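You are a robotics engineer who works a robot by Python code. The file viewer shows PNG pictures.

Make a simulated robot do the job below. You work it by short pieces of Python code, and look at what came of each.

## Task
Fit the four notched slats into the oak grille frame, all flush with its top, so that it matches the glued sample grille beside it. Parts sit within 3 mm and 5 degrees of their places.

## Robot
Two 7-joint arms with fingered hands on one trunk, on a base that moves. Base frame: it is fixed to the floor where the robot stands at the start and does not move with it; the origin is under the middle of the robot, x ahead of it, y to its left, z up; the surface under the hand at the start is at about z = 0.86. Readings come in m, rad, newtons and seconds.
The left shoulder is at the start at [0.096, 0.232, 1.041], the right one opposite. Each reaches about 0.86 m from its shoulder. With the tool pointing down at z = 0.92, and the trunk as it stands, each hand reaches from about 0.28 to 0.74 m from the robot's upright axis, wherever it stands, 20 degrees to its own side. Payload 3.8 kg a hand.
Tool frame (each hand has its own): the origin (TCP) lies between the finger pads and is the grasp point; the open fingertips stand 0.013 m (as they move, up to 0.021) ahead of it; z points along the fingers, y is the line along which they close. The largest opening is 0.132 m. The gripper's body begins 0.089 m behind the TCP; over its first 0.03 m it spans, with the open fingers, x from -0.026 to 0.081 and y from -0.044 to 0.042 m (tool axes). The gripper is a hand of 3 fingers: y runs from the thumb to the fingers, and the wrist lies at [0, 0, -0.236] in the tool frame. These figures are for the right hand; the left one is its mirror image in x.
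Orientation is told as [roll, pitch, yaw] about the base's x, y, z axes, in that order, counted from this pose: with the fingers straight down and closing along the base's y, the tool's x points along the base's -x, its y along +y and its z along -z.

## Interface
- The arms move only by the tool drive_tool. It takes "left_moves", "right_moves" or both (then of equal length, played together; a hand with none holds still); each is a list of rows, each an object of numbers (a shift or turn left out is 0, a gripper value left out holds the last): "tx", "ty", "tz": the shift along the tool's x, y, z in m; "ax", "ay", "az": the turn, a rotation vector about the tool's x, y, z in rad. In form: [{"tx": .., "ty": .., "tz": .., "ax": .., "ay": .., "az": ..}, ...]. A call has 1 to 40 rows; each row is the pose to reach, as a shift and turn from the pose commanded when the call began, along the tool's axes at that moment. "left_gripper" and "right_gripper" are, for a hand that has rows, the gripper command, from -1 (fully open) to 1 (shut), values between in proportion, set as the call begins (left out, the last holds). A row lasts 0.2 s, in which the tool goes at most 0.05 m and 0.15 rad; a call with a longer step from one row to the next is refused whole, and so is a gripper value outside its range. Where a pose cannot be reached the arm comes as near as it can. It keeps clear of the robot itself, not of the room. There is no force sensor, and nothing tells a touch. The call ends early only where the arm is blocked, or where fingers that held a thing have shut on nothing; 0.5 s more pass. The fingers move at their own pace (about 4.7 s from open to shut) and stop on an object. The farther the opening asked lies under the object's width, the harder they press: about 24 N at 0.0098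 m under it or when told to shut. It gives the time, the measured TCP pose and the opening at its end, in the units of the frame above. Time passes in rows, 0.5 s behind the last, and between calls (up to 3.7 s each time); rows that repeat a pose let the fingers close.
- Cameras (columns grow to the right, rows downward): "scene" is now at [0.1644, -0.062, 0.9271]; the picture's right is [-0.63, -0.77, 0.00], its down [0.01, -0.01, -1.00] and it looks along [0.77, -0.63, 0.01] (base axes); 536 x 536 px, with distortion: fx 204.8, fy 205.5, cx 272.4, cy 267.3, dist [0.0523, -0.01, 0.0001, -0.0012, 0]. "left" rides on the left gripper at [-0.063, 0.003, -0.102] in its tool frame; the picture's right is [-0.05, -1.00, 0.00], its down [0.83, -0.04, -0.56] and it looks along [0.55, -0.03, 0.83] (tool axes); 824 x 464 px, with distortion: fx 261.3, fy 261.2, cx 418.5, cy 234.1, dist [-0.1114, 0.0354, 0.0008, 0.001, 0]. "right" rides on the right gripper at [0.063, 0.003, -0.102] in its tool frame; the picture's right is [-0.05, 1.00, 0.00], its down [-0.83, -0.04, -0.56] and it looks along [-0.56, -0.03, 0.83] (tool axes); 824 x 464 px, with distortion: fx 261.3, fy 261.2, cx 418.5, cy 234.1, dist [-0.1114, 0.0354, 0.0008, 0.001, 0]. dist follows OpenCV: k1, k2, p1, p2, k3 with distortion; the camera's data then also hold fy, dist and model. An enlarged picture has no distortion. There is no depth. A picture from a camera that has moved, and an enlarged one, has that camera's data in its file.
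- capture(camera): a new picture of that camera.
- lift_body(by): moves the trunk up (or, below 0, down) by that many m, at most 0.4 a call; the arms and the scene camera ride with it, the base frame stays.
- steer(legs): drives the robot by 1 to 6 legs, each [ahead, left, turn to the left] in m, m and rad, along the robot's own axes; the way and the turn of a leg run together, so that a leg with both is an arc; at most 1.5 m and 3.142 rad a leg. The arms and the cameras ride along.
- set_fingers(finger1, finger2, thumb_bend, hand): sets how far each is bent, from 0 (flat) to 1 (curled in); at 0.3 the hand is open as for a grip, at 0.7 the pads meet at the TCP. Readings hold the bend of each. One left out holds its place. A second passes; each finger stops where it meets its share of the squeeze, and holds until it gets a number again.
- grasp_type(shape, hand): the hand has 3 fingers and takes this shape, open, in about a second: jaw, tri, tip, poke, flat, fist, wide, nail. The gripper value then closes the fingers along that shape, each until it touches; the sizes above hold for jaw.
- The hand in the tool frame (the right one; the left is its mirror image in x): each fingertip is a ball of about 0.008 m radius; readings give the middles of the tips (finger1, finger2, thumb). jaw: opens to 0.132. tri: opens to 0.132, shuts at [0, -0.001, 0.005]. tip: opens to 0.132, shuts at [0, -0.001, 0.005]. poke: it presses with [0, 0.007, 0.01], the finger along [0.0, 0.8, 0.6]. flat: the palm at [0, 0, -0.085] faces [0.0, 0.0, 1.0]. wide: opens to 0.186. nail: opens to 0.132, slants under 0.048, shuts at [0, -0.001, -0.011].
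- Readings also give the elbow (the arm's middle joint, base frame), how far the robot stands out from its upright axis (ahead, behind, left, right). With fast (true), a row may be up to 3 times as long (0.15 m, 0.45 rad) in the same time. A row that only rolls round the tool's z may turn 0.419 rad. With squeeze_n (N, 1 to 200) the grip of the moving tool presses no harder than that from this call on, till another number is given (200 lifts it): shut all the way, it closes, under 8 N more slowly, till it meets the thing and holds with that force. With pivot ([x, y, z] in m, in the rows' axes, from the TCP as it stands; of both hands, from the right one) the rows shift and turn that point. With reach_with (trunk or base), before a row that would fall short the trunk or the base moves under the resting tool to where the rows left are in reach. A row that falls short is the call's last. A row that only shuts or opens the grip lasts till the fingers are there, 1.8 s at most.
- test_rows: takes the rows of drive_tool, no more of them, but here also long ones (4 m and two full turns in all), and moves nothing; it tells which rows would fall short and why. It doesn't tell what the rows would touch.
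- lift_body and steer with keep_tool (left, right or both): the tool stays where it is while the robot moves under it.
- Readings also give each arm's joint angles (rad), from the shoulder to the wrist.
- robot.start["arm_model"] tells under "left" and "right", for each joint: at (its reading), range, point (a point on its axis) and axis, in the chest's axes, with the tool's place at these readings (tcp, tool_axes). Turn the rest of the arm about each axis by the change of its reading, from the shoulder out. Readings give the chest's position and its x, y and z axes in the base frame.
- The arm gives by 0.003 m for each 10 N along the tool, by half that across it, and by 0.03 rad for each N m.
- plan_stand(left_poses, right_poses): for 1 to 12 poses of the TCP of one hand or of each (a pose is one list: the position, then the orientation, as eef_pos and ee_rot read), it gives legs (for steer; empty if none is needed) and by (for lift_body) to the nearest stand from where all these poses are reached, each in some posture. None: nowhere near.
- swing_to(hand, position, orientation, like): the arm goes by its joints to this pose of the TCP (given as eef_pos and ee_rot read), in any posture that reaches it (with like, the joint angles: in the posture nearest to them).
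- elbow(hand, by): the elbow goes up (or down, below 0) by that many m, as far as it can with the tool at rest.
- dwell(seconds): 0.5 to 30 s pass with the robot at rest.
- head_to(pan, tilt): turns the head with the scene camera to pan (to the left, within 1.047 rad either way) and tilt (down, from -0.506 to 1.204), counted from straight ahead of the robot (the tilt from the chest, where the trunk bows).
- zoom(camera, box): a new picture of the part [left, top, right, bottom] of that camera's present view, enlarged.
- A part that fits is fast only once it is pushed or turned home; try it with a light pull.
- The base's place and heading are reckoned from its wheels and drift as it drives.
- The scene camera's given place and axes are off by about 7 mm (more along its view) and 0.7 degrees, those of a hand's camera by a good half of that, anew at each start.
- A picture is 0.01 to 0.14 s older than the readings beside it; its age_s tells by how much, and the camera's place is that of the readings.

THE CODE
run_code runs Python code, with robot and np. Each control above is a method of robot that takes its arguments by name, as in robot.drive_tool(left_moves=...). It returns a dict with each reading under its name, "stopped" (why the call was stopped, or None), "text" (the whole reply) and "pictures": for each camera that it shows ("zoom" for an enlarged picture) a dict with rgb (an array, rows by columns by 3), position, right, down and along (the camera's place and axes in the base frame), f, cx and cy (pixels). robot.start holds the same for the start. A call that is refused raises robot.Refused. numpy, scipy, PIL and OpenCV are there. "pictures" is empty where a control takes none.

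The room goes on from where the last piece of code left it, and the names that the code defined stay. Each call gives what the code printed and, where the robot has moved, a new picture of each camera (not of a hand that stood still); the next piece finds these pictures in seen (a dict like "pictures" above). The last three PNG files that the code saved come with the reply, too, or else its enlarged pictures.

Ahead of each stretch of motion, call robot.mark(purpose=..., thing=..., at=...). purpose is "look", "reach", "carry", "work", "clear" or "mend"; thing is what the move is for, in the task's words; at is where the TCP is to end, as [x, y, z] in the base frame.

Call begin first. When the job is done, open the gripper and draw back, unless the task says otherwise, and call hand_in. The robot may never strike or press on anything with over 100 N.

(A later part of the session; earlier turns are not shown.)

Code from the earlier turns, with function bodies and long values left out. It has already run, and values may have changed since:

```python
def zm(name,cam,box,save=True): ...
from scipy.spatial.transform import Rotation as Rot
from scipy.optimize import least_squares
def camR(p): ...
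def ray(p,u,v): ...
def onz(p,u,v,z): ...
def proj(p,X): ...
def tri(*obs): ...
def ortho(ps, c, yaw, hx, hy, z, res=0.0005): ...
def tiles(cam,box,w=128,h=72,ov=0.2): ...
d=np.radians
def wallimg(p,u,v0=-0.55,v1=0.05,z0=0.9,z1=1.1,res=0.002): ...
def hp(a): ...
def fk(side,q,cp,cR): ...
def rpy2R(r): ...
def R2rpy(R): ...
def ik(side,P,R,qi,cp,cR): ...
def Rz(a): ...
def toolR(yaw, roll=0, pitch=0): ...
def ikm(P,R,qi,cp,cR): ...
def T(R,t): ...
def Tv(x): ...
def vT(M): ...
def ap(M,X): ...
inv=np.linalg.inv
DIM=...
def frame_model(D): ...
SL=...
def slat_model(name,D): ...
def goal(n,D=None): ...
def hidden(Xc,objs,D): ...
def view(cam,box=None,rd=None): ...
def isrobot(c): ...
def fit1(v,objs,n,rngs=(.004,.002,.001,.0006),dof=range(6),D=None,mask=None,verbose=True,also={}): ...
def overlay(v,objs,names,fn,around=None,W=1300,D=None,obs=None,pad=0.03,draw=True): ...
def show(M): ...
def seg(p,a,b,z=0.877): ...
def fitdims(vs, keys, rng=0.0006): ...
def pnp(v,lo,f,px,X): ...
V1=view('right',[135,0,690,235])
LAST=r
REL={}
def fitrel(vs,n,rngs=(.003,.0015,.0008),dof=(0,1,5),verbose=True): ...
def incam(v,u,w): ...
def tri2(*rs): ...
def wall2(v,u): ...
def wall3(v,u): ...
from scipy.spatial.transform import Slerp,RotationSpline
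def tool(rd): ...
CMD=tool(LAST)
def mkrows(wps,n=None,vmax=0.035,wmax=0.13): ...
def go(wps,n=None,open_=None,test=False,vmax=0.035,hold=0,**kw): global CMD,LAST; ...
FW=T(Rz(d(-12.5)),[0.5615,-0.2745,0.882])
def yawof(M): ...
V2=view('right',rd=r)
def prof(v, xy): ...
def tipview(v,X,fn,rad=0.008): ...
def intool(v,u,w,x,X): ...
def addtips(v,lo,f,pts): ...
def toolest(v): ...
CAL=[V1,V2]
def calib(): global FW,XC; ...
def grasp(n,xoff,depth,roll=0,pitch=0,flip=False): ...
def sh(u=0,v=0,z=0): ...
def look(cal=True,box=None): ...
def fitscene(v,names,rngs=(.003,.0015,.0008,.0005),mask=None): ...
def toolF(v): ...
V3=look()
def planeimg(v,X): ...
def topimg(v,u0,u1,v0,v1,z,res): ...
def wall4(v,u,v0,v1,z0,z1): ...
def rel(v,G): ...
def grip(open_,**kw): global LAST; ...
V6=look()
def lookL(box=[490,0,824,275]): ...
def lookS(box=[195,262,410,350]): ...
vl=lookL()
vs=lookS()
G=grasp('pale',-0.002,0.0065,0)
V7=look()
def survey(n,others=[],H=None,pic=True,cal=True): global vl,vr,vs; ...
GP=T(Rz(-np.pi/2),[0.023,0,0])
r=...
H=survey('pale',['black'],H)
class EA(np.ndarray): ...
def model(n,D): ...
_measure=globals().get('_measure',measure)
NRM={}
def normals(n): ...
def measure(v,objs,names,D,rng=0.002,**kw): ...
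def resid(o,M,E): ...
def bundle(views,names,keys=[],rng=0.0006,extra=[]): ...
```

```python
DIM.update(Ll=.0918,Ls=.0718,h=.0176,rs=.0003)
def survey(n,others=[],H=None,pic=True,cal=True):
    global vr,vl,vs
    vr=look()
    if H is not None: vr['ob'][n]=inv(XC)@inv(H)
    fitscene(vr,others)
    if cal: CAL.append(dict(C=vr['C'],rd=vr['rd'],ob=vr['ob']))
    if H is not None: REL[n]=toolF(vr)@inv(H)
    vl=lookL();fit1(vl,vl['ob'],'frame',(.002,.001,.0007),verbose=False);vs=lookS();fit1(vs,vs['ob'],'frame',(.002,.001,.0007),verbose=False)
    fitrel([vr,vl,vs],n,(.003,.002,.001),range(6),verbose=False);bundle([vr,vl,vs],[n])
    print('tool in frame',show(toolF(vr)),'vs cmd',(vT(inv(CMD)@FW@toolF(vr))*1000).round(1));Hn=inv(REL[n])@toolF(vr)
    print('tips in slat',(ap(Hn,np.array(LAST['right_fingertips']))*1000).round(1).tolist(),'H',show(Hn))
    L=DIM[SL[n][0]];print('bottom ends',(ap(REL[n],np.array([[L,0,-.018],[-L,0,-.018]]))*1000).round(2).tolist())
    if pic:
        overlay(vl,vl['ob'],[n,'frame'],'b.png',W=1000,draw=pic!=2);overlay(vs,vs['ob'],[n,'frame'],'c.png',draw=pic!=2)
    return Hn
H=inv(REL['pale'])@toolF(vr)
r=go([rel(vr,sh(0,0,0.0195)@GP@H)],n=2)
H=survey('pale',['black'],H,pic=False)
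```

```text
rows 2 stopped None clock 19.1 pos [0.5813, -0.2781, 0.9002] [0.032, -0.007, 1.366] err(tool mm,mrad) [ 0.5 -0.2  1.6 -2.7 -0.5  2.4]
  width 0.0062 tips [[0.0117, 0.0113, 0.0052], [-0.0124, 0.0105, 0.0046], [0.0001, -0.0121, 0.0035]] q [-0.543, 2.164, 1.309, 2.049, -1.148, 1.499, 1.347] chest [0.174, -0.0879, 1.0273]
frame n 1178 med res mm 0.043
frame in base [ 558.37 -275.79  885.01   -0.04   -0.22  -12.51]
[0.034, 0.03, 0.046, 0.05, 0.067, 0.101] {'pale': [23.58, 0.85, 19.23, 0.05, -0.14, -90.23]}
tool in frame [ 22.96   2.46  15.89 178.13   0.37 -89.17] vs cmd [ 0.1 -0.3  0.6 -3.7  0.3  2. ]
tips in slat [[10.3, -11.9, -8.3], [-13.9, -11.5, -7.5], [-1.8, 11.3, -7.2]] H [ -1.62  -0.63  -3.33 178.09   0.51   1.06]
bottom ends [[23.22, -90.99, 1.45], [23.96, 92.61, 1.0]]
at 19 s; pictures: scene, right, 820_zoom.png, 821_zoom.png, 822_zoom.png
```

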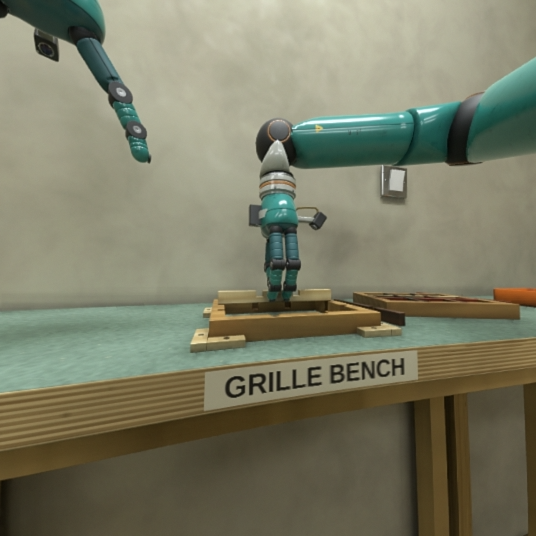

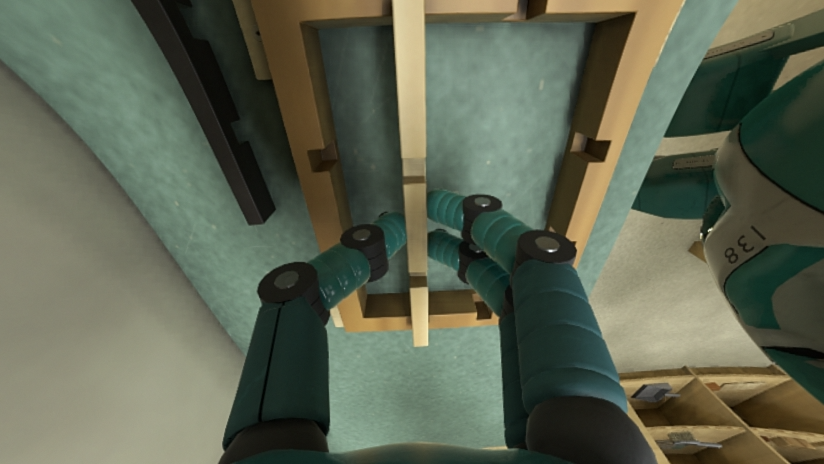

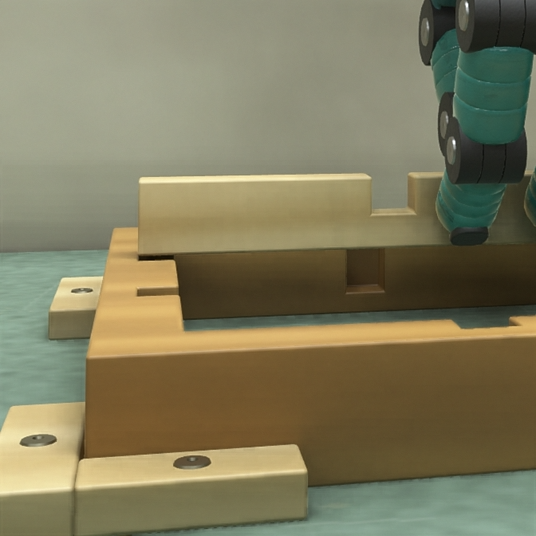

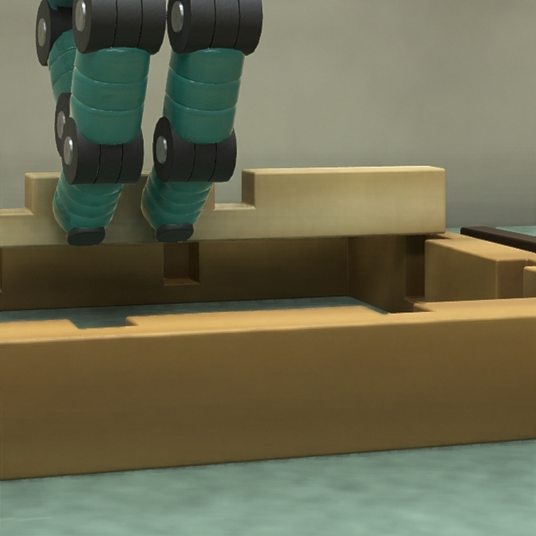

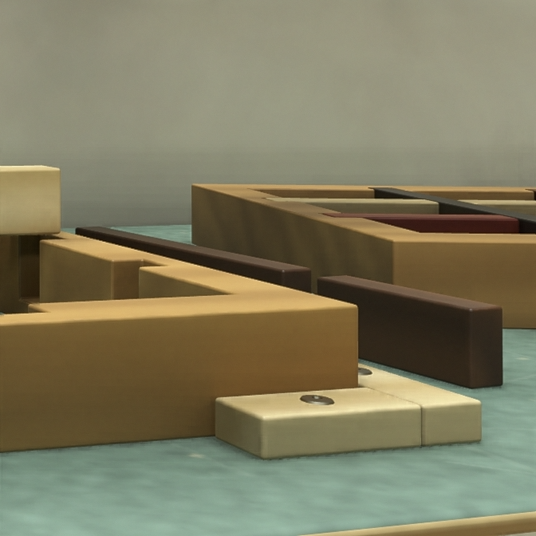

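```python
def toward(n,Gs,z,gain=0.7,rg=1.0):
    # slat pose at height z with the sideways error partly taken out
    e=vT(inv(Gs)@REL[n]);x=np.r_[e[:2]*(1-gain),z,e[3:]*(1-rg)];return rel(vr,Gs@Tv(x)@H)
def rows_go(ms,**kw):
    global CMD,LAST
    rows=[dict(zip(('tx','ty','tz','ax','ay','az'),map(float,vT(inv(CMD)@M)))) for M in ms]
    r=robot.drive_tool(right_moves=rows,**kw);LAST=r;CMD=ms[-1].copy()
    print('stopped',r['stopped'],'clock',r['clock'],'err',(vT(inv(CMD)@tool(r))*1000).round(1),'width',r['right_grip_width'],'q',r['right_joint angles'])
    if r['stopped']: print(r['text'])
    return r
r=rows_go([toward('pale',GP,z) for z in(0.0190,0.0175,0.015)])
H=survey('pale',['black'],H,pic=2)
```

```text
stopped None clock 20.1 err [ 0.3 -0.   1.4 -1.9  1.1 -2.5] width 0.0061 q [-0.548, 2.161, 1.304, 2.059, -1.155, 1.489, 1.34]
frame n 1183 med res mm 0.050
frame in base [ 558.23 -275.1   885.44    0.02   -0.16  -12.58]
[0.036, 0.03, 0.046, 0.053, 0.069, 0.103] {'pale': [22.55, -0.19, 15.0, 0.28, 0.06, -90.0]}
tool in frame [ 21.94   1.45  11.66 178.15   0.38 -88.68] vs cmd [ 0.5  0.3  0.6 -2.6  2.8 -2.5]
tips in slat [[10.3, -11.8, -8.2], [-13.8, -11.6, -7.5], [-1.8, 11.3, -7.3]] H [ -1.63  -0.62  -3.35 177.87   0.32   1.32]
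bottom ends [[22.63, -91.97, -3.09], [22.64, 91.63, -2.9]]
at 20 s; pictures: scene, right, b.png, c.png
```

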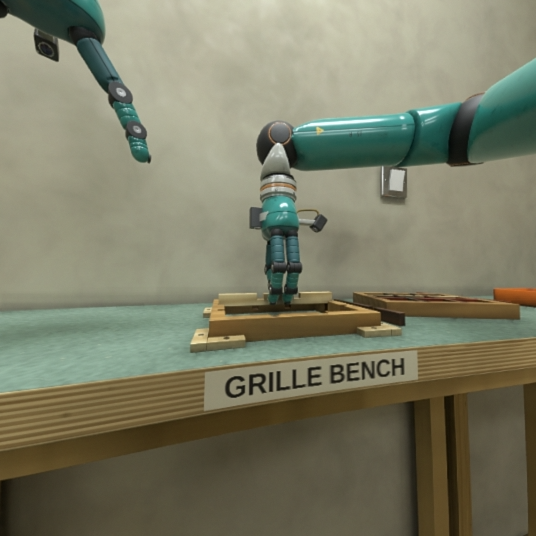

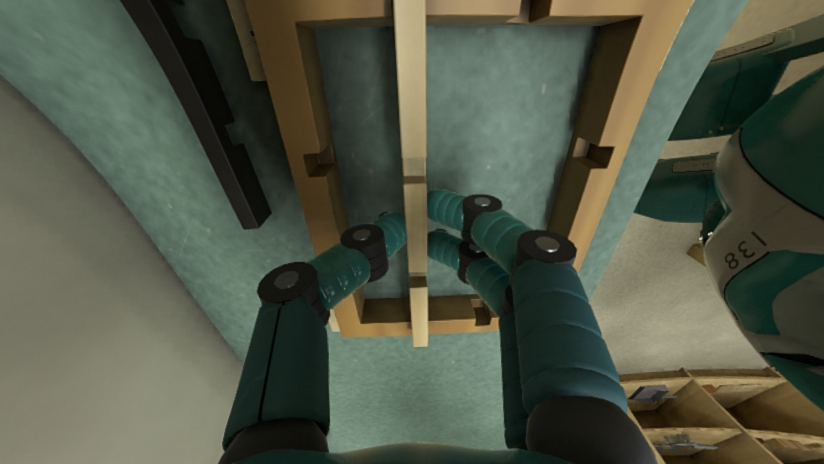

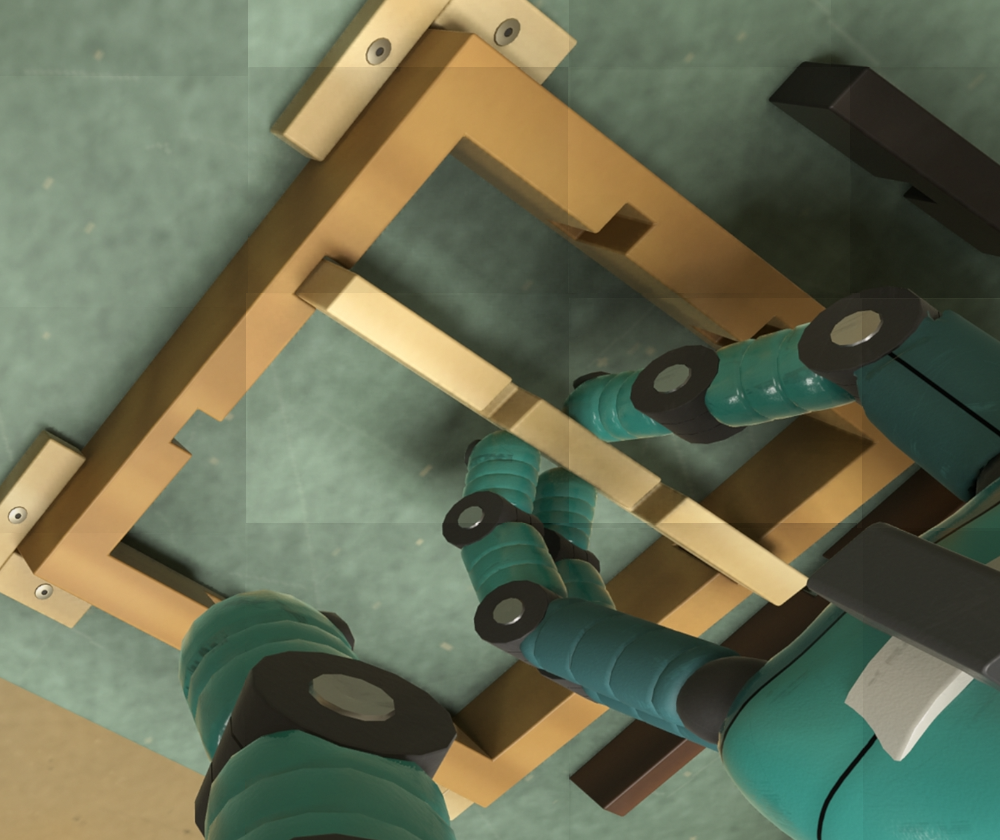

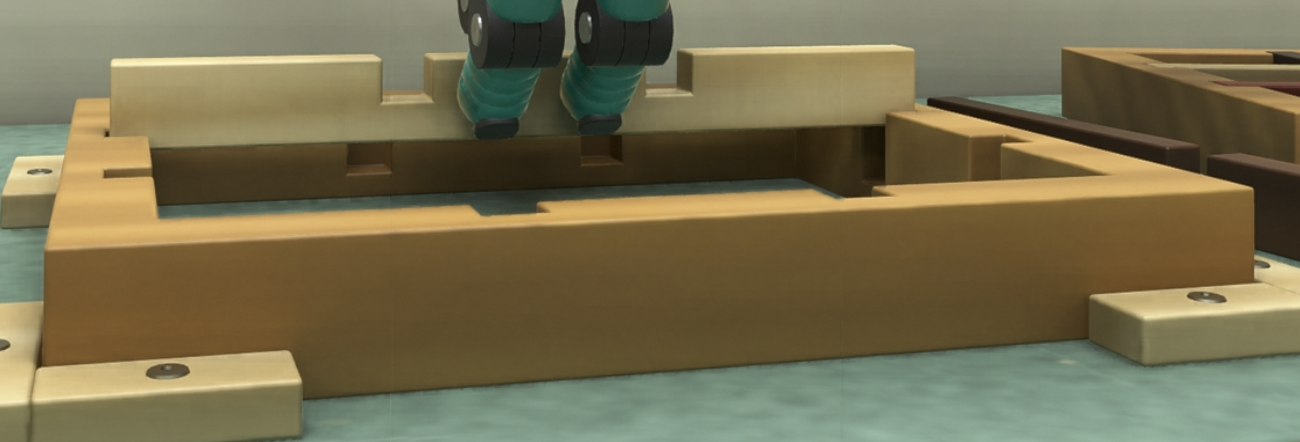

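```python
robot.mark(purpose='work',thing='pale notched slat, pressed home in the frame',at=list(map(float,(FW@GP@H)[:3,3])))
r=rows_go([toward('pale',GP,z,gain=0.5,rg=0.5) for z in(0.012,0.008,0.004,0.001,-0.0012)])
H=survey('pale',['black'],H,pic=2)
```

```text
stopped None clock 21.5 err [-0.3 -1.3 -1.3  0.5  0.6 -2.5] width 0.0062 q [-0.634, 2.161, 1.351, 2.07, -1.194, 1.463, 1.349]
frame n 1169 med res mm 0.046
frame in base [ 559.19 -274.94  885.48    0.02   -0.15  -12.43]
[0.043, 0.039, 0.05, 0.05, 0.076, 0.092] {'pale': [23.41, -0.05, 0.08, 0.06, -0.01, -90.0]}
tool in frame [ 22.79   1.59  -3.35 178.13   0.42 -88.75] vs cmd [ 0.5 -0.2 -0.6 -0.6  1.6 -1.2]
tips in slat [[10.3, -11.8, -8.3], [-13.8, -11.5, -7.6], [-1.8, 11.4, -7.3]] H [ -1.64  -0.62  -3.43 178.06   0.43   1.25]
bottom ends [[23.43, -91.85, -17.9], [23.43, 91.75, -17.94]]
at 22 s; pictures: scene, right, b.png, c.png
```

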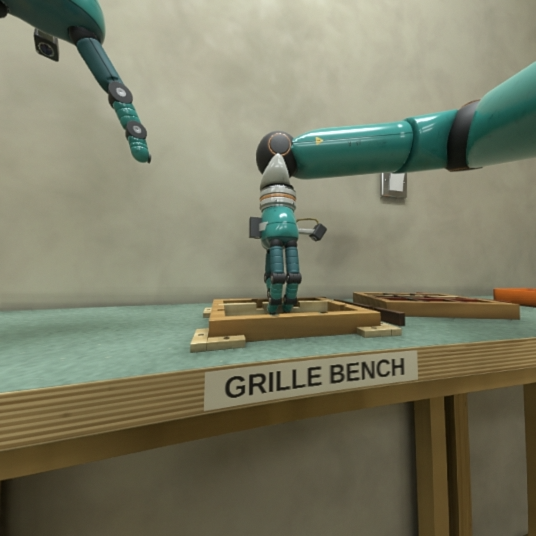

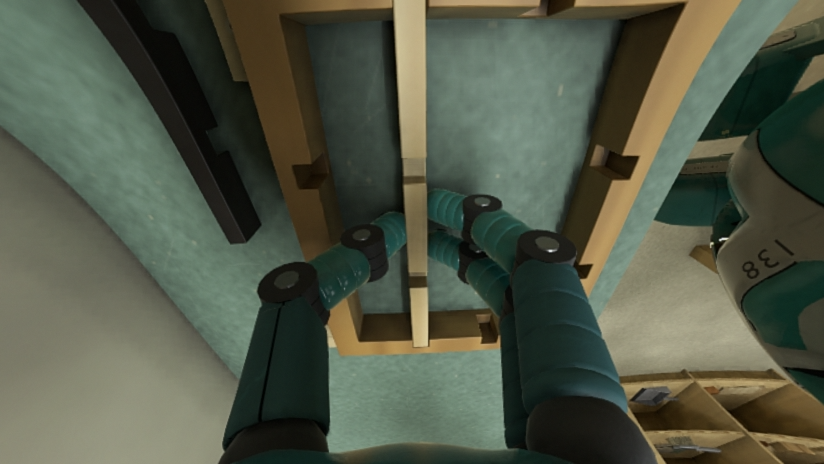

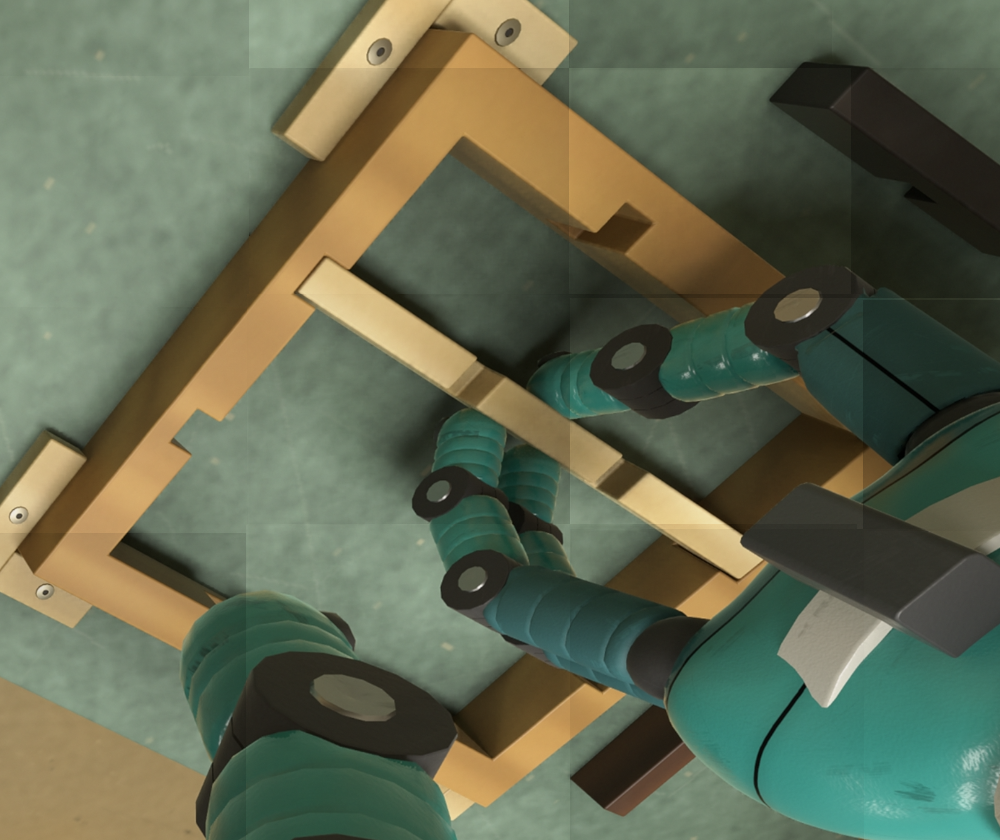

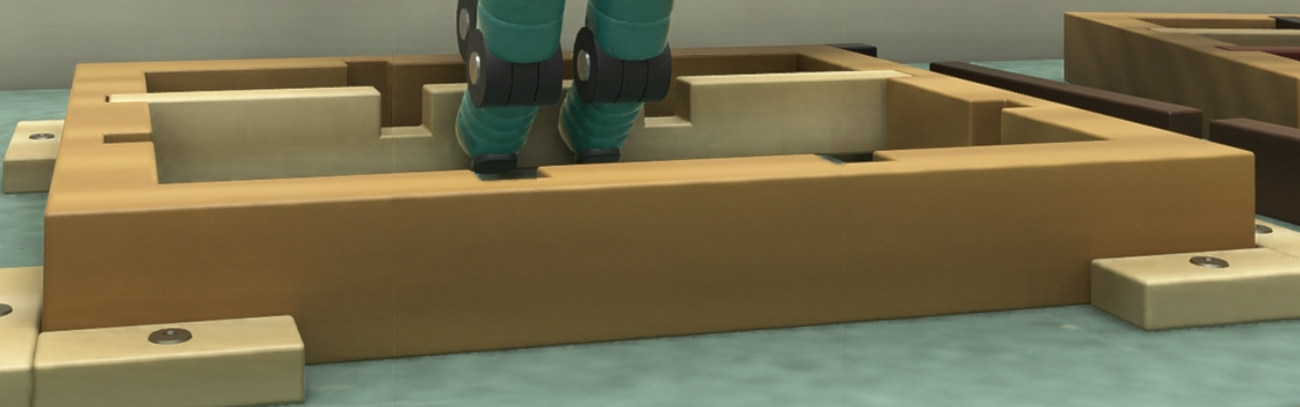

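```python
calib()
fitrel([vl,vs],'brown',(.002,.001))
def handpts(w):
    P=[]
    for tip,dk,k2 in(((.012,w/2+.0078,.0053),(0,.0162,-.0165),(.012,.041+w*.18,-.045)),((-.012,w/2+.0078,.0053),(0,.0162,-.0165),(-.012,.041+w*.18,-.045)),((0,-w/2-.0088,.004),(0,-.0125,-.0165),(0,-.045-w*.2,-.043))):
        a=np.array(tip);b=a+dk;P.append(np.r_[np.linspace(a,b,15),np.linspace(b,k2,10)])
    return np.array(P)
def clear(G,w,names):
    P=handpts(w);out={}
    for n in names:
        M=np.eye(4) if n=='frame' else REL[n];B=model(n,DIM)[1];X=ap(inv(M)@G,P.reshape(-1,3))[:,None]
        dd=np.linalg.norm(np.maximum(0,np.maximum(B[None,:,0]-X,X-B[None,:,1])),axis=2).min(1).reshape(3,-1).min(1)
        out[n]=((dd-.008)*1000).round(1).tolist()
    return out
GB=T(np.eye(3),[0,-0.030,0])
for flip in(False,True):
    for xo,dp,ro in((-.0035,.005,-2),(-.0035,.004,-4),(-.0035,.006,-2)):
        G=grasp('brown',xo,dp,d(ro),0,flip);print(flip,xo,dp,ro,clear(G,.016,['frame','sample']),'| placed',clear(GB@inv(REL['brown'])@G,.016,['frame','pale']))
for flip in(False,True):
    G=grasp('brown',-.0035,.005,d(-2),0,flip);Hb=inv(REL['brown'])@G
    wp=[sh(0,0,.03)@CMD,FW@sh(0,0,.04)@G,FW@G,FW@sh(0,0,.04)@G,FW@sh(0,0,.03)@GB@Hb,FW@GB@Hb];go(wp,test=True)
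    q=np.array(LAST['right_joint angles']);cp=np.array(LAST['chest position']);cR=np.array(LAST['chest axes']).T
    for M in wp[1:]: q,e=ik('right',M[:3,3],M[:3,:3],q,cp,cR);print(q.round(2),round(e,3))
```

```text
x [ 5.39  0.27 -2.91 -2.29  4.22 -5.9  -2.9  -0.62  2.85 -0.7  -0.26  0.17  0.51 -0.41]
sd [0.29 0.29 0.55 0.85 0.85 1.89 0.3  0.35 0.58 1.87 0.25 0.26 0.75 0.76]
FW [ 558.6  -275.12  884.85    0.03   -0.02  -12.54]
view res [[-0.4  0.3 -0.1 -0.4  0.2 -0. ]
 [-0.6 -0.  -0.1 -0.9  0.2  0.7]
 [ 0.  -0.3  0.3  0.1  1.  -0.4]
 [ 0.4  0.6  0.5 -1.1  0.4  2. ]] tip rms 0.3873724310395156
brown [   9.58 -144.23   -6.      0.      0.      4.97] [(119, 0.03), (282, 0.06)]
False -0.0035 0.005 -2 {'frame': [51.7, 53.8, 7.6], 'sample': [4.7, -2.1, 44.2]} | placed {'frame': [17.3, 17.3, 52.7], 'pale': [1.9, 25.9, 13.9]}
False -0.0035 0.004 -4 {'frame': [51.7, 53.8, 7.0], 'sample': [6.3, -0.4, 44.2]} | placed {'frame': [18.9, 18.9, 52.7], 'pale': [1.9, 25.9, 13.9]}
False -0.0035 0.006 -2 {'frame': [51.7, 53.8, 7.1], 'sample': [4.3, -2.8, 44.2]} | placed {'frame': [16.8, 16.8, 52.7], 'pale': [1.9, 25.9, 13.9]}
True -0.0035 0.005 -2 {'frame': [7.0, 5.1, 52.8], 'sample': [42.8, 48.1, 2.5]} | placed {'frame': [40.7, 47.7, 18.8], 'pale': [25.9, 1.9, 13.9]}
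True -0.0035 0.004 -4 {'frame': [8.5, 6.7, 52.8], 'sample': [42.8, 48.1, 2.0]} | placed {'frame': [40.7, 47.7, 18.2], 'pale': [25.9, 1.9, 13.9]}
True -0.0035 0.006 -2 {'frame': [6.7, 4.7, 52.8], 'sample': [42.8, 48.1, 2.1]} | placed {'frame': [40.7, 47.7, 18.3], 'pale': [25.9, 1.9, 13.9]}
28 every row is in reach
right fingertips at the last pose, as now bent (base frame): [[0.558, -0.318, 0.879], [0.535, -0.311, 0.879], [0.551, -0.292, 0.88]]
[-0.52  1.71  1.41  2.19 -1.23  1.78 -0.53] 0.0
[-0.57  1.69  1.32  2.24 -1.31  1.66 -0.53] 0.0
[-0.52  1.71  1.41  2.19 -1.23  1.78 -0.53] 0.0
[-0.54  2.06  1.4   2.18 -1.16  1.61 -0.15] 0.0
[-0.59  2.06  1.36  2.22 -1.22  1.53 -0.14] 0.0
27 every row is in reach
right fingertips at the last pose, as now bent (base frame): [[0.54, -0.29, 0.879], [0.563, -0.296, 0.879], [0.546, -0.315, 0.879]]
[-0.68  1.67  1.53  2.18 -1.2   1.7   2.56] 0.0
[-0.72  1.65  1.44  2.23 -1.28  1.58  2.55] 0.0
[-0.68  1.67  1.53  2.18 -1.2   1.7   2.56] 0.0
[-0.67  2.    1.54  2.19 -1.17  1.57  2.97] 0.0
[-0.72  2.    1.49  2.23 -1.23  1.49  2.97] 0.0
at 22 s; pictures: scene
```

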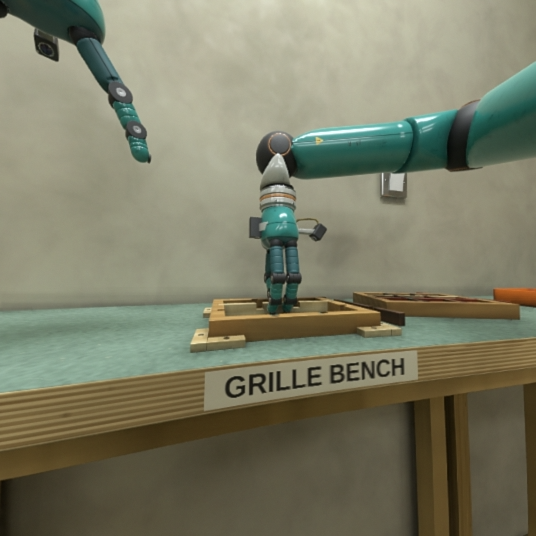

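```python
robot.mark(purpose='clear',thing='pale notched slat',at=list(map(float,CMD[:3,3]+[0,0,.03])))
r=grip(0.016)
G=grasp('brown',-.003,.0055,d(-1.5),0,True)
robot.mark(purpose='reach',thing='brown notched slat',at=list(map(float,(FW@G)[:3,3])))
up=sh(0,0,.028)@CMD;end=FW@sh(0,0,.029)@G;mid=T(Slerp([0,1],Rot.from_matrix([up[:3,:3],end[:3,:3]]))(.55).as_matrix(),up[:3,3]*.45+end[:3,3]*.55+[0,0,.018])
r=go([up,mid,end],vmax=0.025)
def prelook(n,others,G_,pic=True):
    global vr,vl,vs
    vr=look();fitscene(vr,others);CAL.append(dict(C=vr['C'],rd=vr['rd'],ob=vr['ob']));fitrel([vr],n,(.003,.001,.0006))
    print('tool in frame',show(toolF(vr)),'vs cmd',(vT(inv(CMD)@FW@toolF(vr))*1000).round(1),'goal',show(G_))
    print('tips in slat',(ap(inv(REL[n])@toolF(vr),np.array(LAST['right_fingertips']))*1000).round(1).tolist())
    overlay(vr,vr['ob'],[n,'frame']+others,'a.png',around=ap(vr['ob'][n],np.array([[.09,.09,0],[.09,-.09,0],[-.09,.09,0],[-.09,-.09,0]])),W=1100)
prelook('brown',['pale','black','sample'],G)
```

```text
stopped None clock 22.8 width 0.0148 tips [[0.0121, 0.0165, 0.0045], [-0.0114, 0.0154, 0.0057], [0.0008, -0.016, 0.0035]] [0.5804, -0.2777, 0.8806]
rows 17 stopped None clock 26.7 pos [0.5329, -0.417, 0.9071] [0.03, 0.0, -0.134] err(tool mm,mrad) [ 0.8  0.1 -0.1 -3.3  0.4  2. ]
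  width 0.0159 tips [[0.0121, 0.0165, 0.0045], [-0.0114, 0.0154, 0.0057], [-0.0001, -0.0167, 0.0041]] q [-0.527, 1.662, 1.37, 2.196, -1.234, 1.714, 2.574] chest [0.1736, -0.0895, 1.0281]
frame n 2189 med res mm 0.086
frame in base [ 557.74 -274.78  885.02   -0.07    0.02  -12.52]
brown [   9.8  -144.43   -6.      0.      0.      4.96] [(243, 0.03)]
tool in frame [   6.91 -145.02   21.94  178.23    0.02 -175.17] vs cmd [-0.3 -0.9  0.2 -4.7 -0.4  2.6] goal [   6.56 -144.11   -6.79  178.5     0.   -175.03]
tips in slat [[-15.0, 16.3, 23.9], [8.5, 15.2, 22.7], [-2.9, -16.9, 23.3]]
at 27 s; pictures: scene, right, a.png
```

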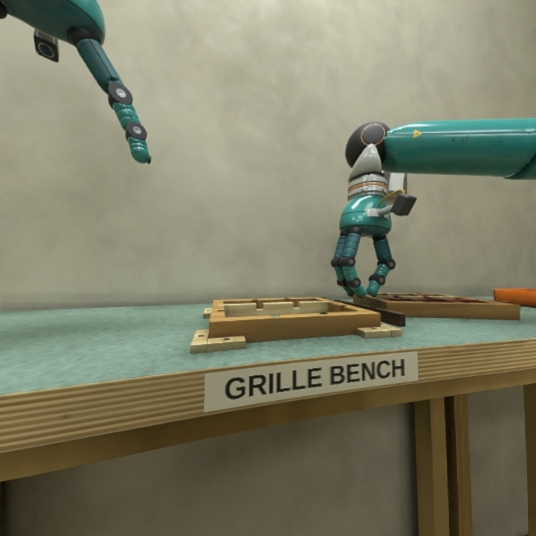

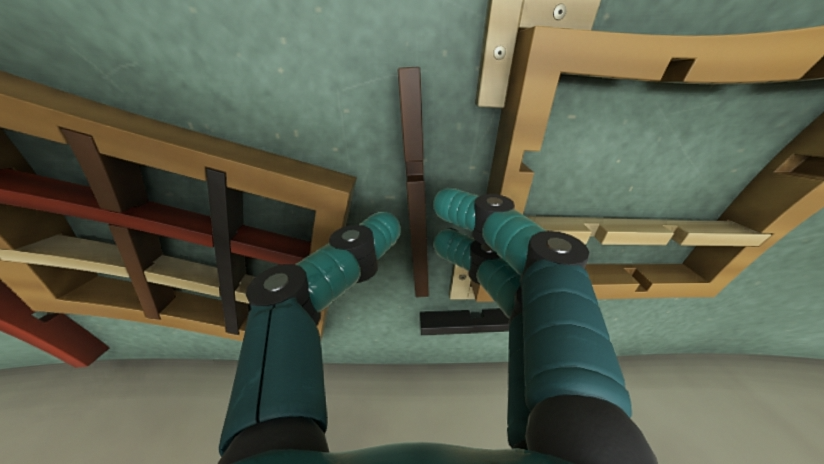

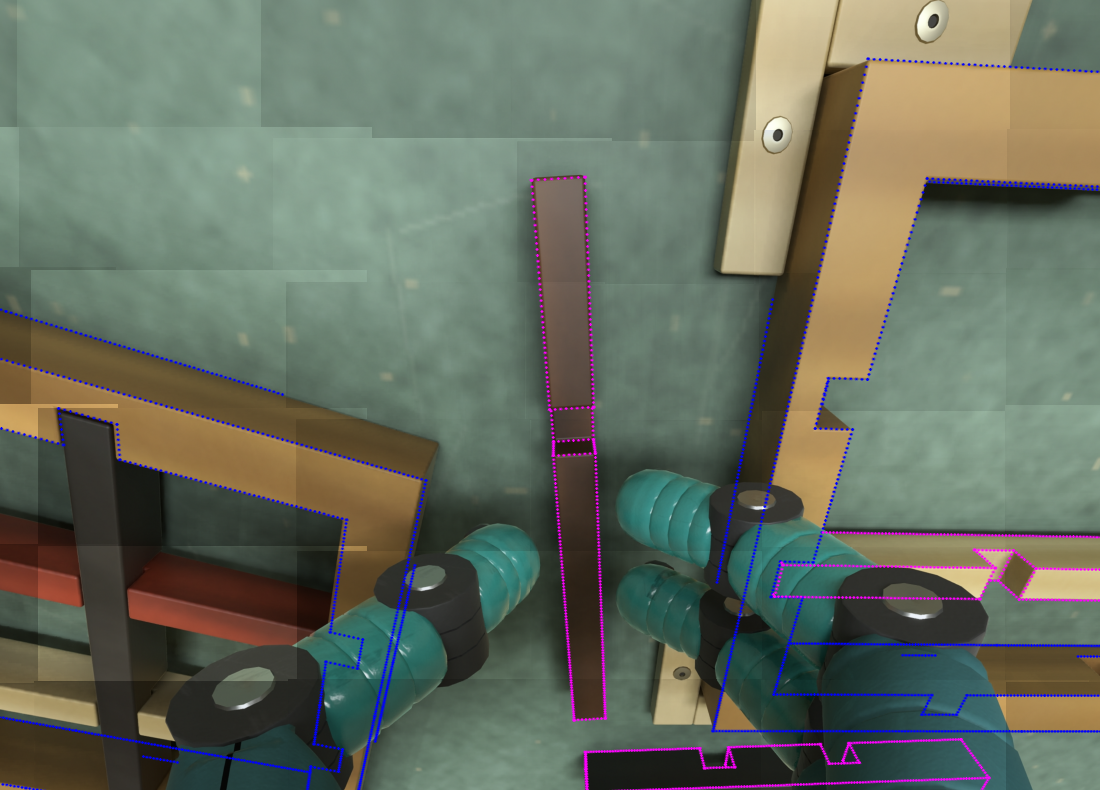

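```python
def blend(A,B,s): return A@Tv(vT(inv(A)@B)*s)
G=grasp('brown',-.003,.0055,d(-1.5),0,True);old=REL['brown'].copy()
r=go([blend(FW@G,rel(vr,G),0.7)],n=4)
prelook('brown',['pale','black','sample'],G)
e=vT(inv(grasp('brown',-.003,.0055,d(-1.5),0,True))@toolF(vr));print(e*1000)
if np.abs(e[:3]).max()<0.0016:
    r=grip(0.0,squeeze_n=10);H=survey('brown',['pale','black','sample'],pic=False)
    overlay(vr,vr['ob'],['brown'],'a.png',pad=.3,W=700)
```

```text
rows 4 stopped None clock 27.8 pos [0.5341, -0.4175, 0.8783] [0.03, 0.0, -0.134] err(tool mm,mrad) [-0.4 -0.6 -0.1 -6.6  0.1  3.4]
  width 0.0159 tips [[0.0121, 0.0165, 0.0045], [-0.0114, 0.0154, 0.0057], [-0.0001, -0.0167, 0.0041]] q [-0.55, 1.649, 1.295, 2.227, -1.292, 1.63, 2.567] chest [0.1736, -0.0896, 1.0281]
frame n 1673 med res mm 0.087
frame in base [ 558.79 -274.74  884.86   -0.06   -0.08  -12.46]
brown [   9.73 -144.5    -6.      0.      0.      4.95] [(241, 0.04)]
tool in frame [   7.26 -144.68   -6.52  178.25   -0.05 -175.16] vs cmd [-0.6 -1.  -0.1 -7.6  0.6  3.8] goal [   6.78 -144.32   -6.79  178.5     0.   -175.04]
tips in slat [[-14.5, 16.7, -4.5], [8.9, 15.6, -5.8], [-2.4, -16.5, -5.1]]
[-0.5248 -0.332  -0.2757 -4.3706  0.8923  1.8568]
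stopped None clock 29.0 width 0.005 tips [[0.0122, 0.0097, 0.0044], [-0.0117, 0.0095, 0.0061], [0.0004, -0.0129, 0.0039]] [0.5341, -0.4175, 0.8783]
frame n 1685 med res mm 0.089
frame in base [ 558.83 -274.81  884.91   -0.07   -0.06  -12.48]
[0.085, 0.05, 0.038, 0.06, 0.074, 0.089] {'brown': [9.86, -145.48, -5.78, -1.02, 0.17, 3.65]}
tool in frame [   7.2  -144.66   -6.6   178.24   -0.05 -175.16] vs cmd [-0.6 -0.9 -0.  -7.8  0.5  3.8]
tips in slat [[-15.0, 10.6, -4.8], [8.9, 11.0, -6.4], [-2.7, -11.7, -5.3]] H [  -2.6     1.     -0.81  177.22    0.15 -178.81]
bottom ends [[81.48, -141.23, -24.0], [-61.83, -150.38, -23.56]]
at 29 s; pictures: scene, right, a.png
```

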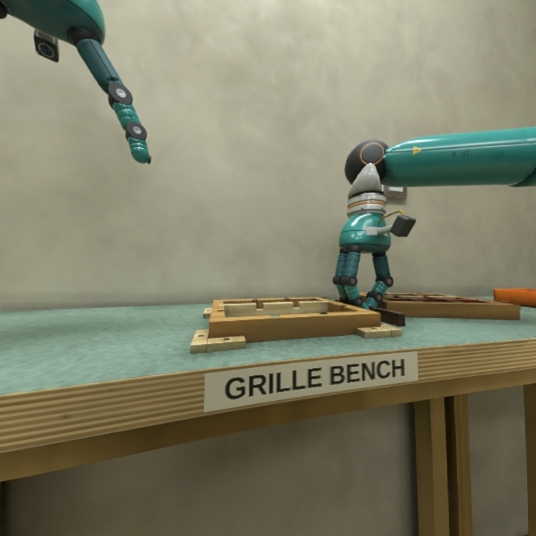

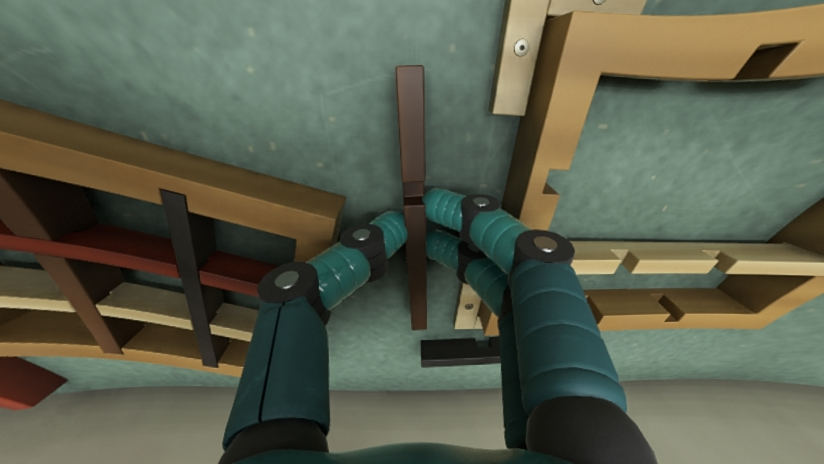

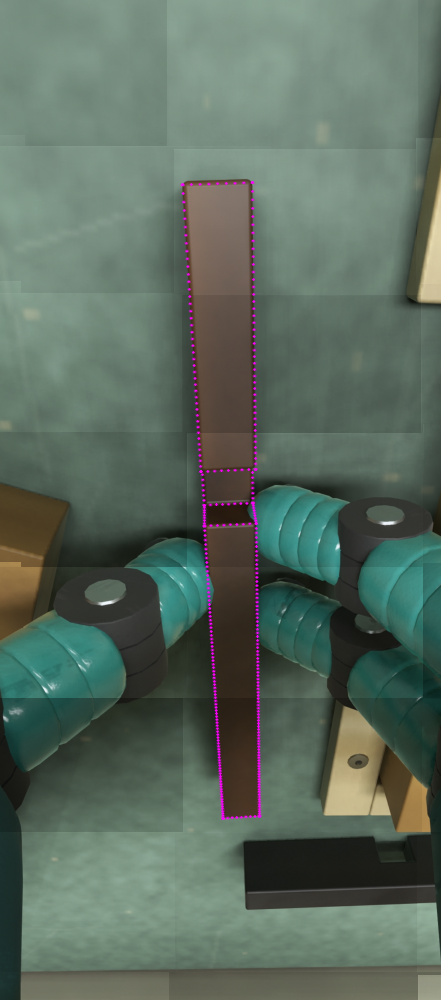

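```python
calib()
robot.mark(purpose='carry',thing='brown notched slat',at=list(map(float,(FW@GB@H)[:3,3])))
wp=[FW@sh(0,0.001,0.028)@REL['brown']@H,FW@sh(0.006,-0.075,0.040)@GB@T(Rz(d(2.5)),[0,0,0])@H,FW@sh(0,-0.008,0.033)@GB@H,FW@sh(0,0,0.0215)@GB@H]
go(wp,vmax=0.025,test=True)
r=go(wp,vmax=0.025)
H=survey('brown',['pale','black'],H)
fitrel([vr,vl,vs],'pale',(.001,.0006),range(6))
bundle([vr,vl,vs],['brown'],['Ls','h','rs'])
```

```text
x [ 5.26  0.21 -2.85 -2.8   4.82 -5.41 -2.84 -0.52  2.84 -0.96 -0.25  0.18 -0.04 -0.02]
sd [0.25 0.22 0.52 0.6  0.59 1.7  0.23 0.24 0.55 1.68 0.23 0.25 0.54 0.55]
FW [ 558.66 -275.02  884.84   -0.     -0.    -12.55]
view res [[ 0.4  0.6  0.4 -1.   0.3  1.8]
 [-0.8 -0.1  0.2 -0.6 -1.   0.1]
 [ 0.4 -0.2  0.1 -0.7  0.7  1.2]
 [ 0.5 -0.2  0.2 -0.9  0.7  1.3]] tip rms 0.39394738020035897
10 every row is in reach
right fingertips at the last pose, as now bent (base frame): [[0.54, -0.29, 0.9], [0.564, -0.295, 0.899], [0.547, -0.315, 0.9]]
rows 10 stopped None clock 31.5 pos [0.5512, -0.3038, 0.9045] [0.042, -0.002, -0.201] err(tool mm,mrad) [-1.6 -0.8  1.   6.4  0.4  2.6]
  width 0.0053 tips [[0.0122, 0.0097, 0.0044], [-0.0117, 0.0095, 0.0061], [0.0004, -0.0129, 0.0039]] q [-0.482, 2.002, 1.306, 2.203, -1.168, 1.518, 2.936] chest [0.1736, -0.0895, 1.0281]
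frame n 1348 med res mm 0.063
frame in base [ 558.74 -274.65  884.54   -0.05   -0.01  -12.54]
[0.059, 0.07, 0.039, 0.056, 0.068, 0.065] {'brown': [1.52, -30.94, 21.56, -0.35, 1.14, -0.24]}
tool in frame [  -1.09  -29.82   20.66  177.46    0.15 -179.01] vs cmd [-1.5 -0.8 -0.   4.1 -0.3  3.3]
tips in slat [[-14.9, 10.8, -5.1], [9.0, 11.2, -6.3], [-2.6, -11.6, -5.5]] H [  -2.6     1.11   -0.94  177.13    1.3  -178.77]
bottom ends [[72.94, -31.35, 2.13], [-70.63, -30.74, 5.0]]
pale [ 23.44  -0.11   0.02  -0.01  -0.02 -89.99] [(127, 0.07), (359, 0.06), (395, 0.12)]
[0.061, 0.064, 0.038, 0.049, 0.07, 0.055] {'brown': [1.54, -30.96, 21.62, -0.26, 1.19, -0.28]}
{'ou': 80.05, 'ov': 100.0, 'iu': 64.24, 'iv': 84.19, 'pu': 72.68, 'pv': 92.7, 'pw': 5.52, 'cu': 23.04, 'cv': 30.03, 'H': 23.7, 'pd': 18.24, 'Ll': 91.8, 'Ls': 72.09, 'w': 4.97, 'h': 17.79, 'nw': 5.52, 'nd': 9.16, 'rf': 0.04, 'ro': 0.12, 'rs': 0.57}
at 31 s; pictures: scene, right, b.png, c.png
```

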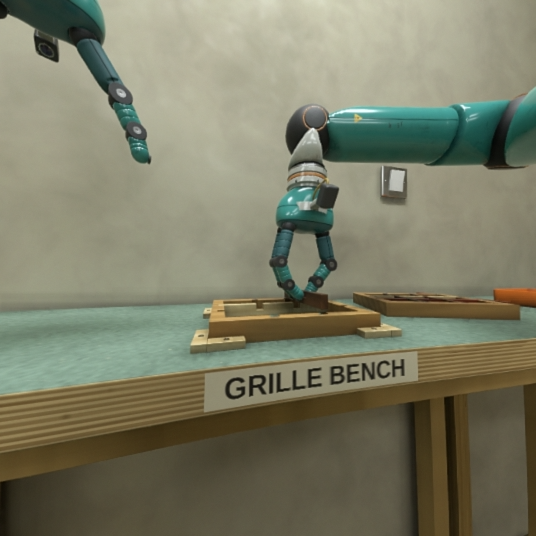

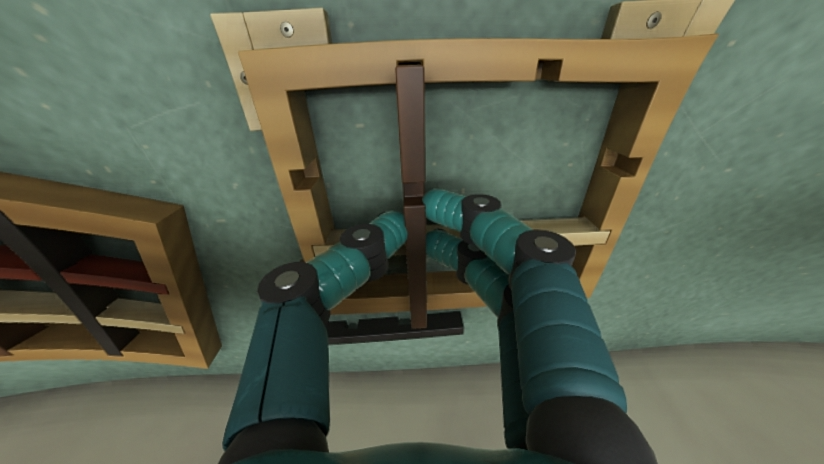

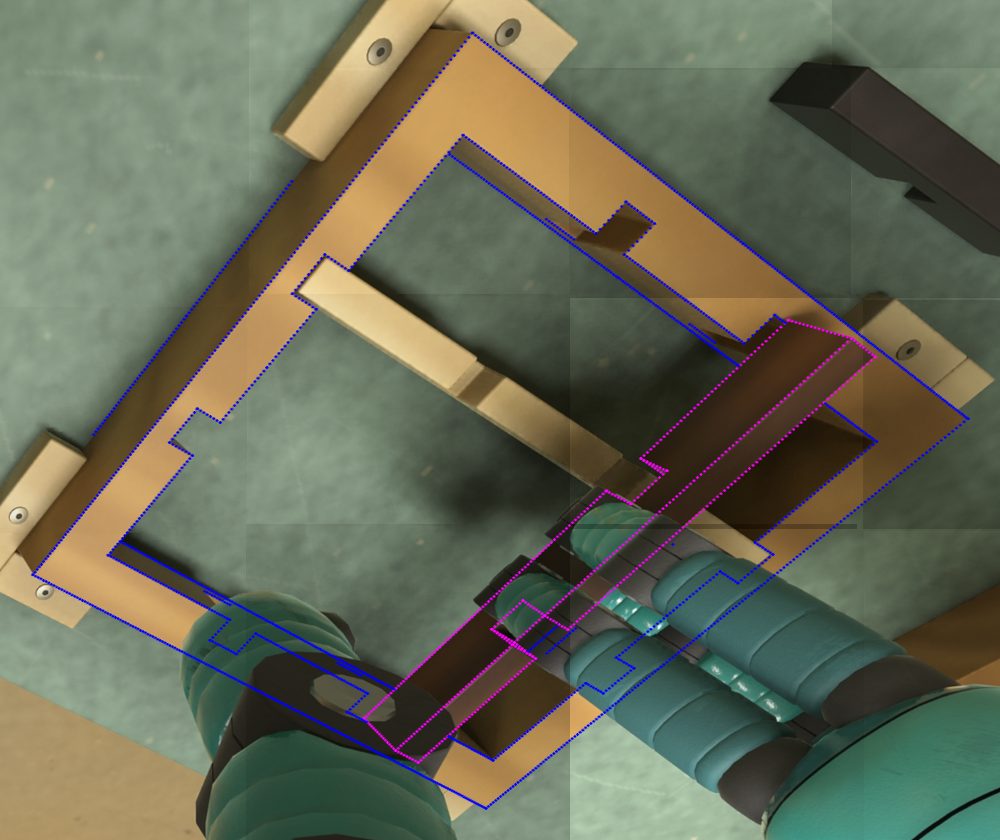

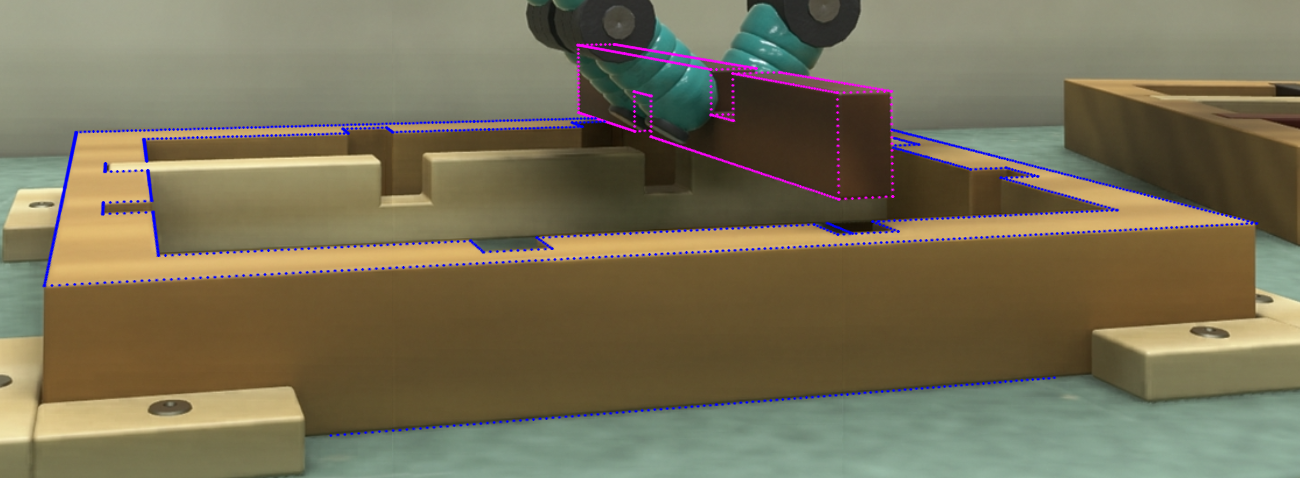

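```python
H=inv(REL['brown'])@toolF(vr)
GB=T(np.eye(3),[0.00015,-0.03005,0])
Gt=sh(0,0,0.0192)@GB@H
r=go([blend(FW@Gt,rel(vr,Gt),0.35)],n=2)
H=survey('brown',['pale','black'],H,pic=False);overlay(vs,vs['ob'],['brown','frame'],'c.png',draw=False)
```

```text
rows 2 stopped None clock 32.3 pos [0.5498, -0.3022, 0.9024] [0.047, -0.017, -0.201] err(tool mm,mrad) [-0.3  0.1  0.7  3.   6.6  5.3]
  width 0.0053 tips [[0.0122, 0.0097, 0.0044], [-0.0117, 0.0095, 0.0061], [0.0004, -0.0129, 0.0039]] q [-0.48, 1.995, 1.3, 2.225, -1.187, 1.503, 2.948] chest [0.1736, -0.0895, 1.0281]
frame n 1327 med res mm 0.067
frame in base [ 558.46 -273.93  885.69   -0.1    -0.01  -12.51]
[0.06, 0.07, 0.04, 0.044, 0.067, 0.101] {'brown': [0.76, -30.52, 18.4, -0.11, 0.27, -0.23]}
tool in frame [  -1.84  -29.38   17.4   177.15    1.09 -179.  ] vs cmd [-1.1 -0.8  0.8  0.2  4.4  5.9]
tips in slat [[-14.9, 10.8, -5.2], [9.0, 11.2, -6.3], [-2.6, -11.6, -5.6]] H [  -2.6     1.13   -1.    177.04    1.37 -178.77]
bottom ends [[72.76, -30.85, 0.05], [-71.41, -30.26, 0.74]]
at 32 s; pictures: scene, right, c.png
```

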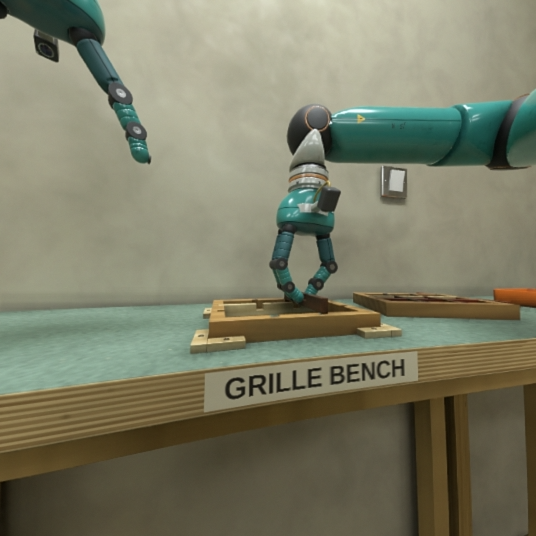

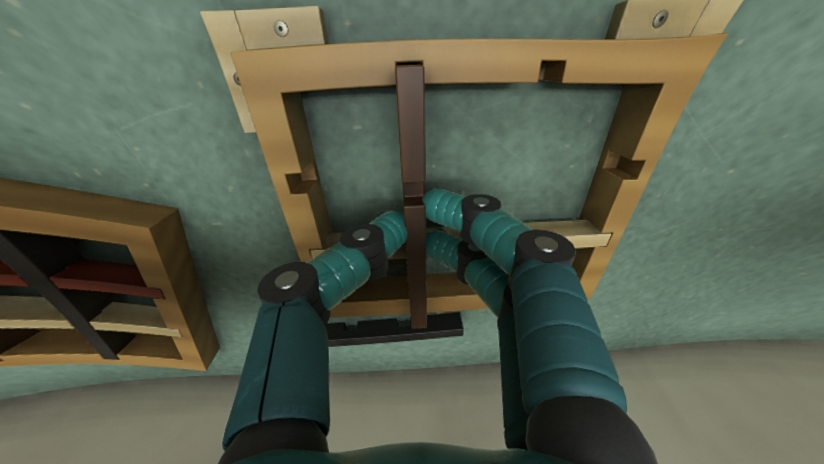

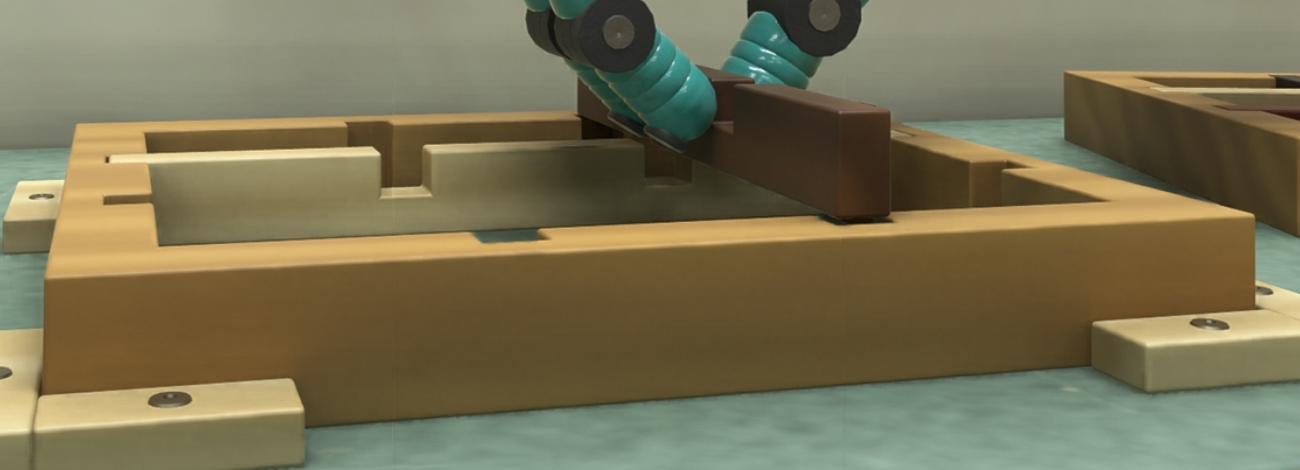

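```python
r=rows_go([toward('brown',GB,z,0.9) for z in(0.0185,0.0172,0.015)])
H=survey('brown',['pale','black'],H,pic=False);overlay(vs,vs['ob'],['brown','frame'],'c.png',draw=False)
```

```text
stopped None clock 33.2 err [-1.5 -0.1  0.1  6.7  2.6  0.2] width 0.0053 q [-0.482, 1.995, 1.297, 2.236, -1.199, 1.496, 2.948]
frame n 1350 med res mm 0.070
frame in base [ 559.09 -274.43  884.74   -0.06   -0.    -12.53]
[0.057, 0.067, 0.042, 0.044, 0.065, 0.103] {'brown': [0.14, -30.28, 15.82, 0.03, -0.15, 0.1]}
tool in frame [  -2.45  -29.14   14.85  177.29    1.55 -178.51] vs cmd [-1.1 -0.9 -0.1  4.4  1.5  1.3]
tips in slat [[-14.9, 10.7, -5.2], [9.0, 11.2, -6.3], [-2.6, -11.6, -5.5]] H [  -2.59    1.14   -0.97  177.31    1.4  -178.61]
bottom ends [[72.27, -30.15, -1.99], [-71.9, -30.39, -2.36]]
at 33 s; pictures: scene, c.png
```

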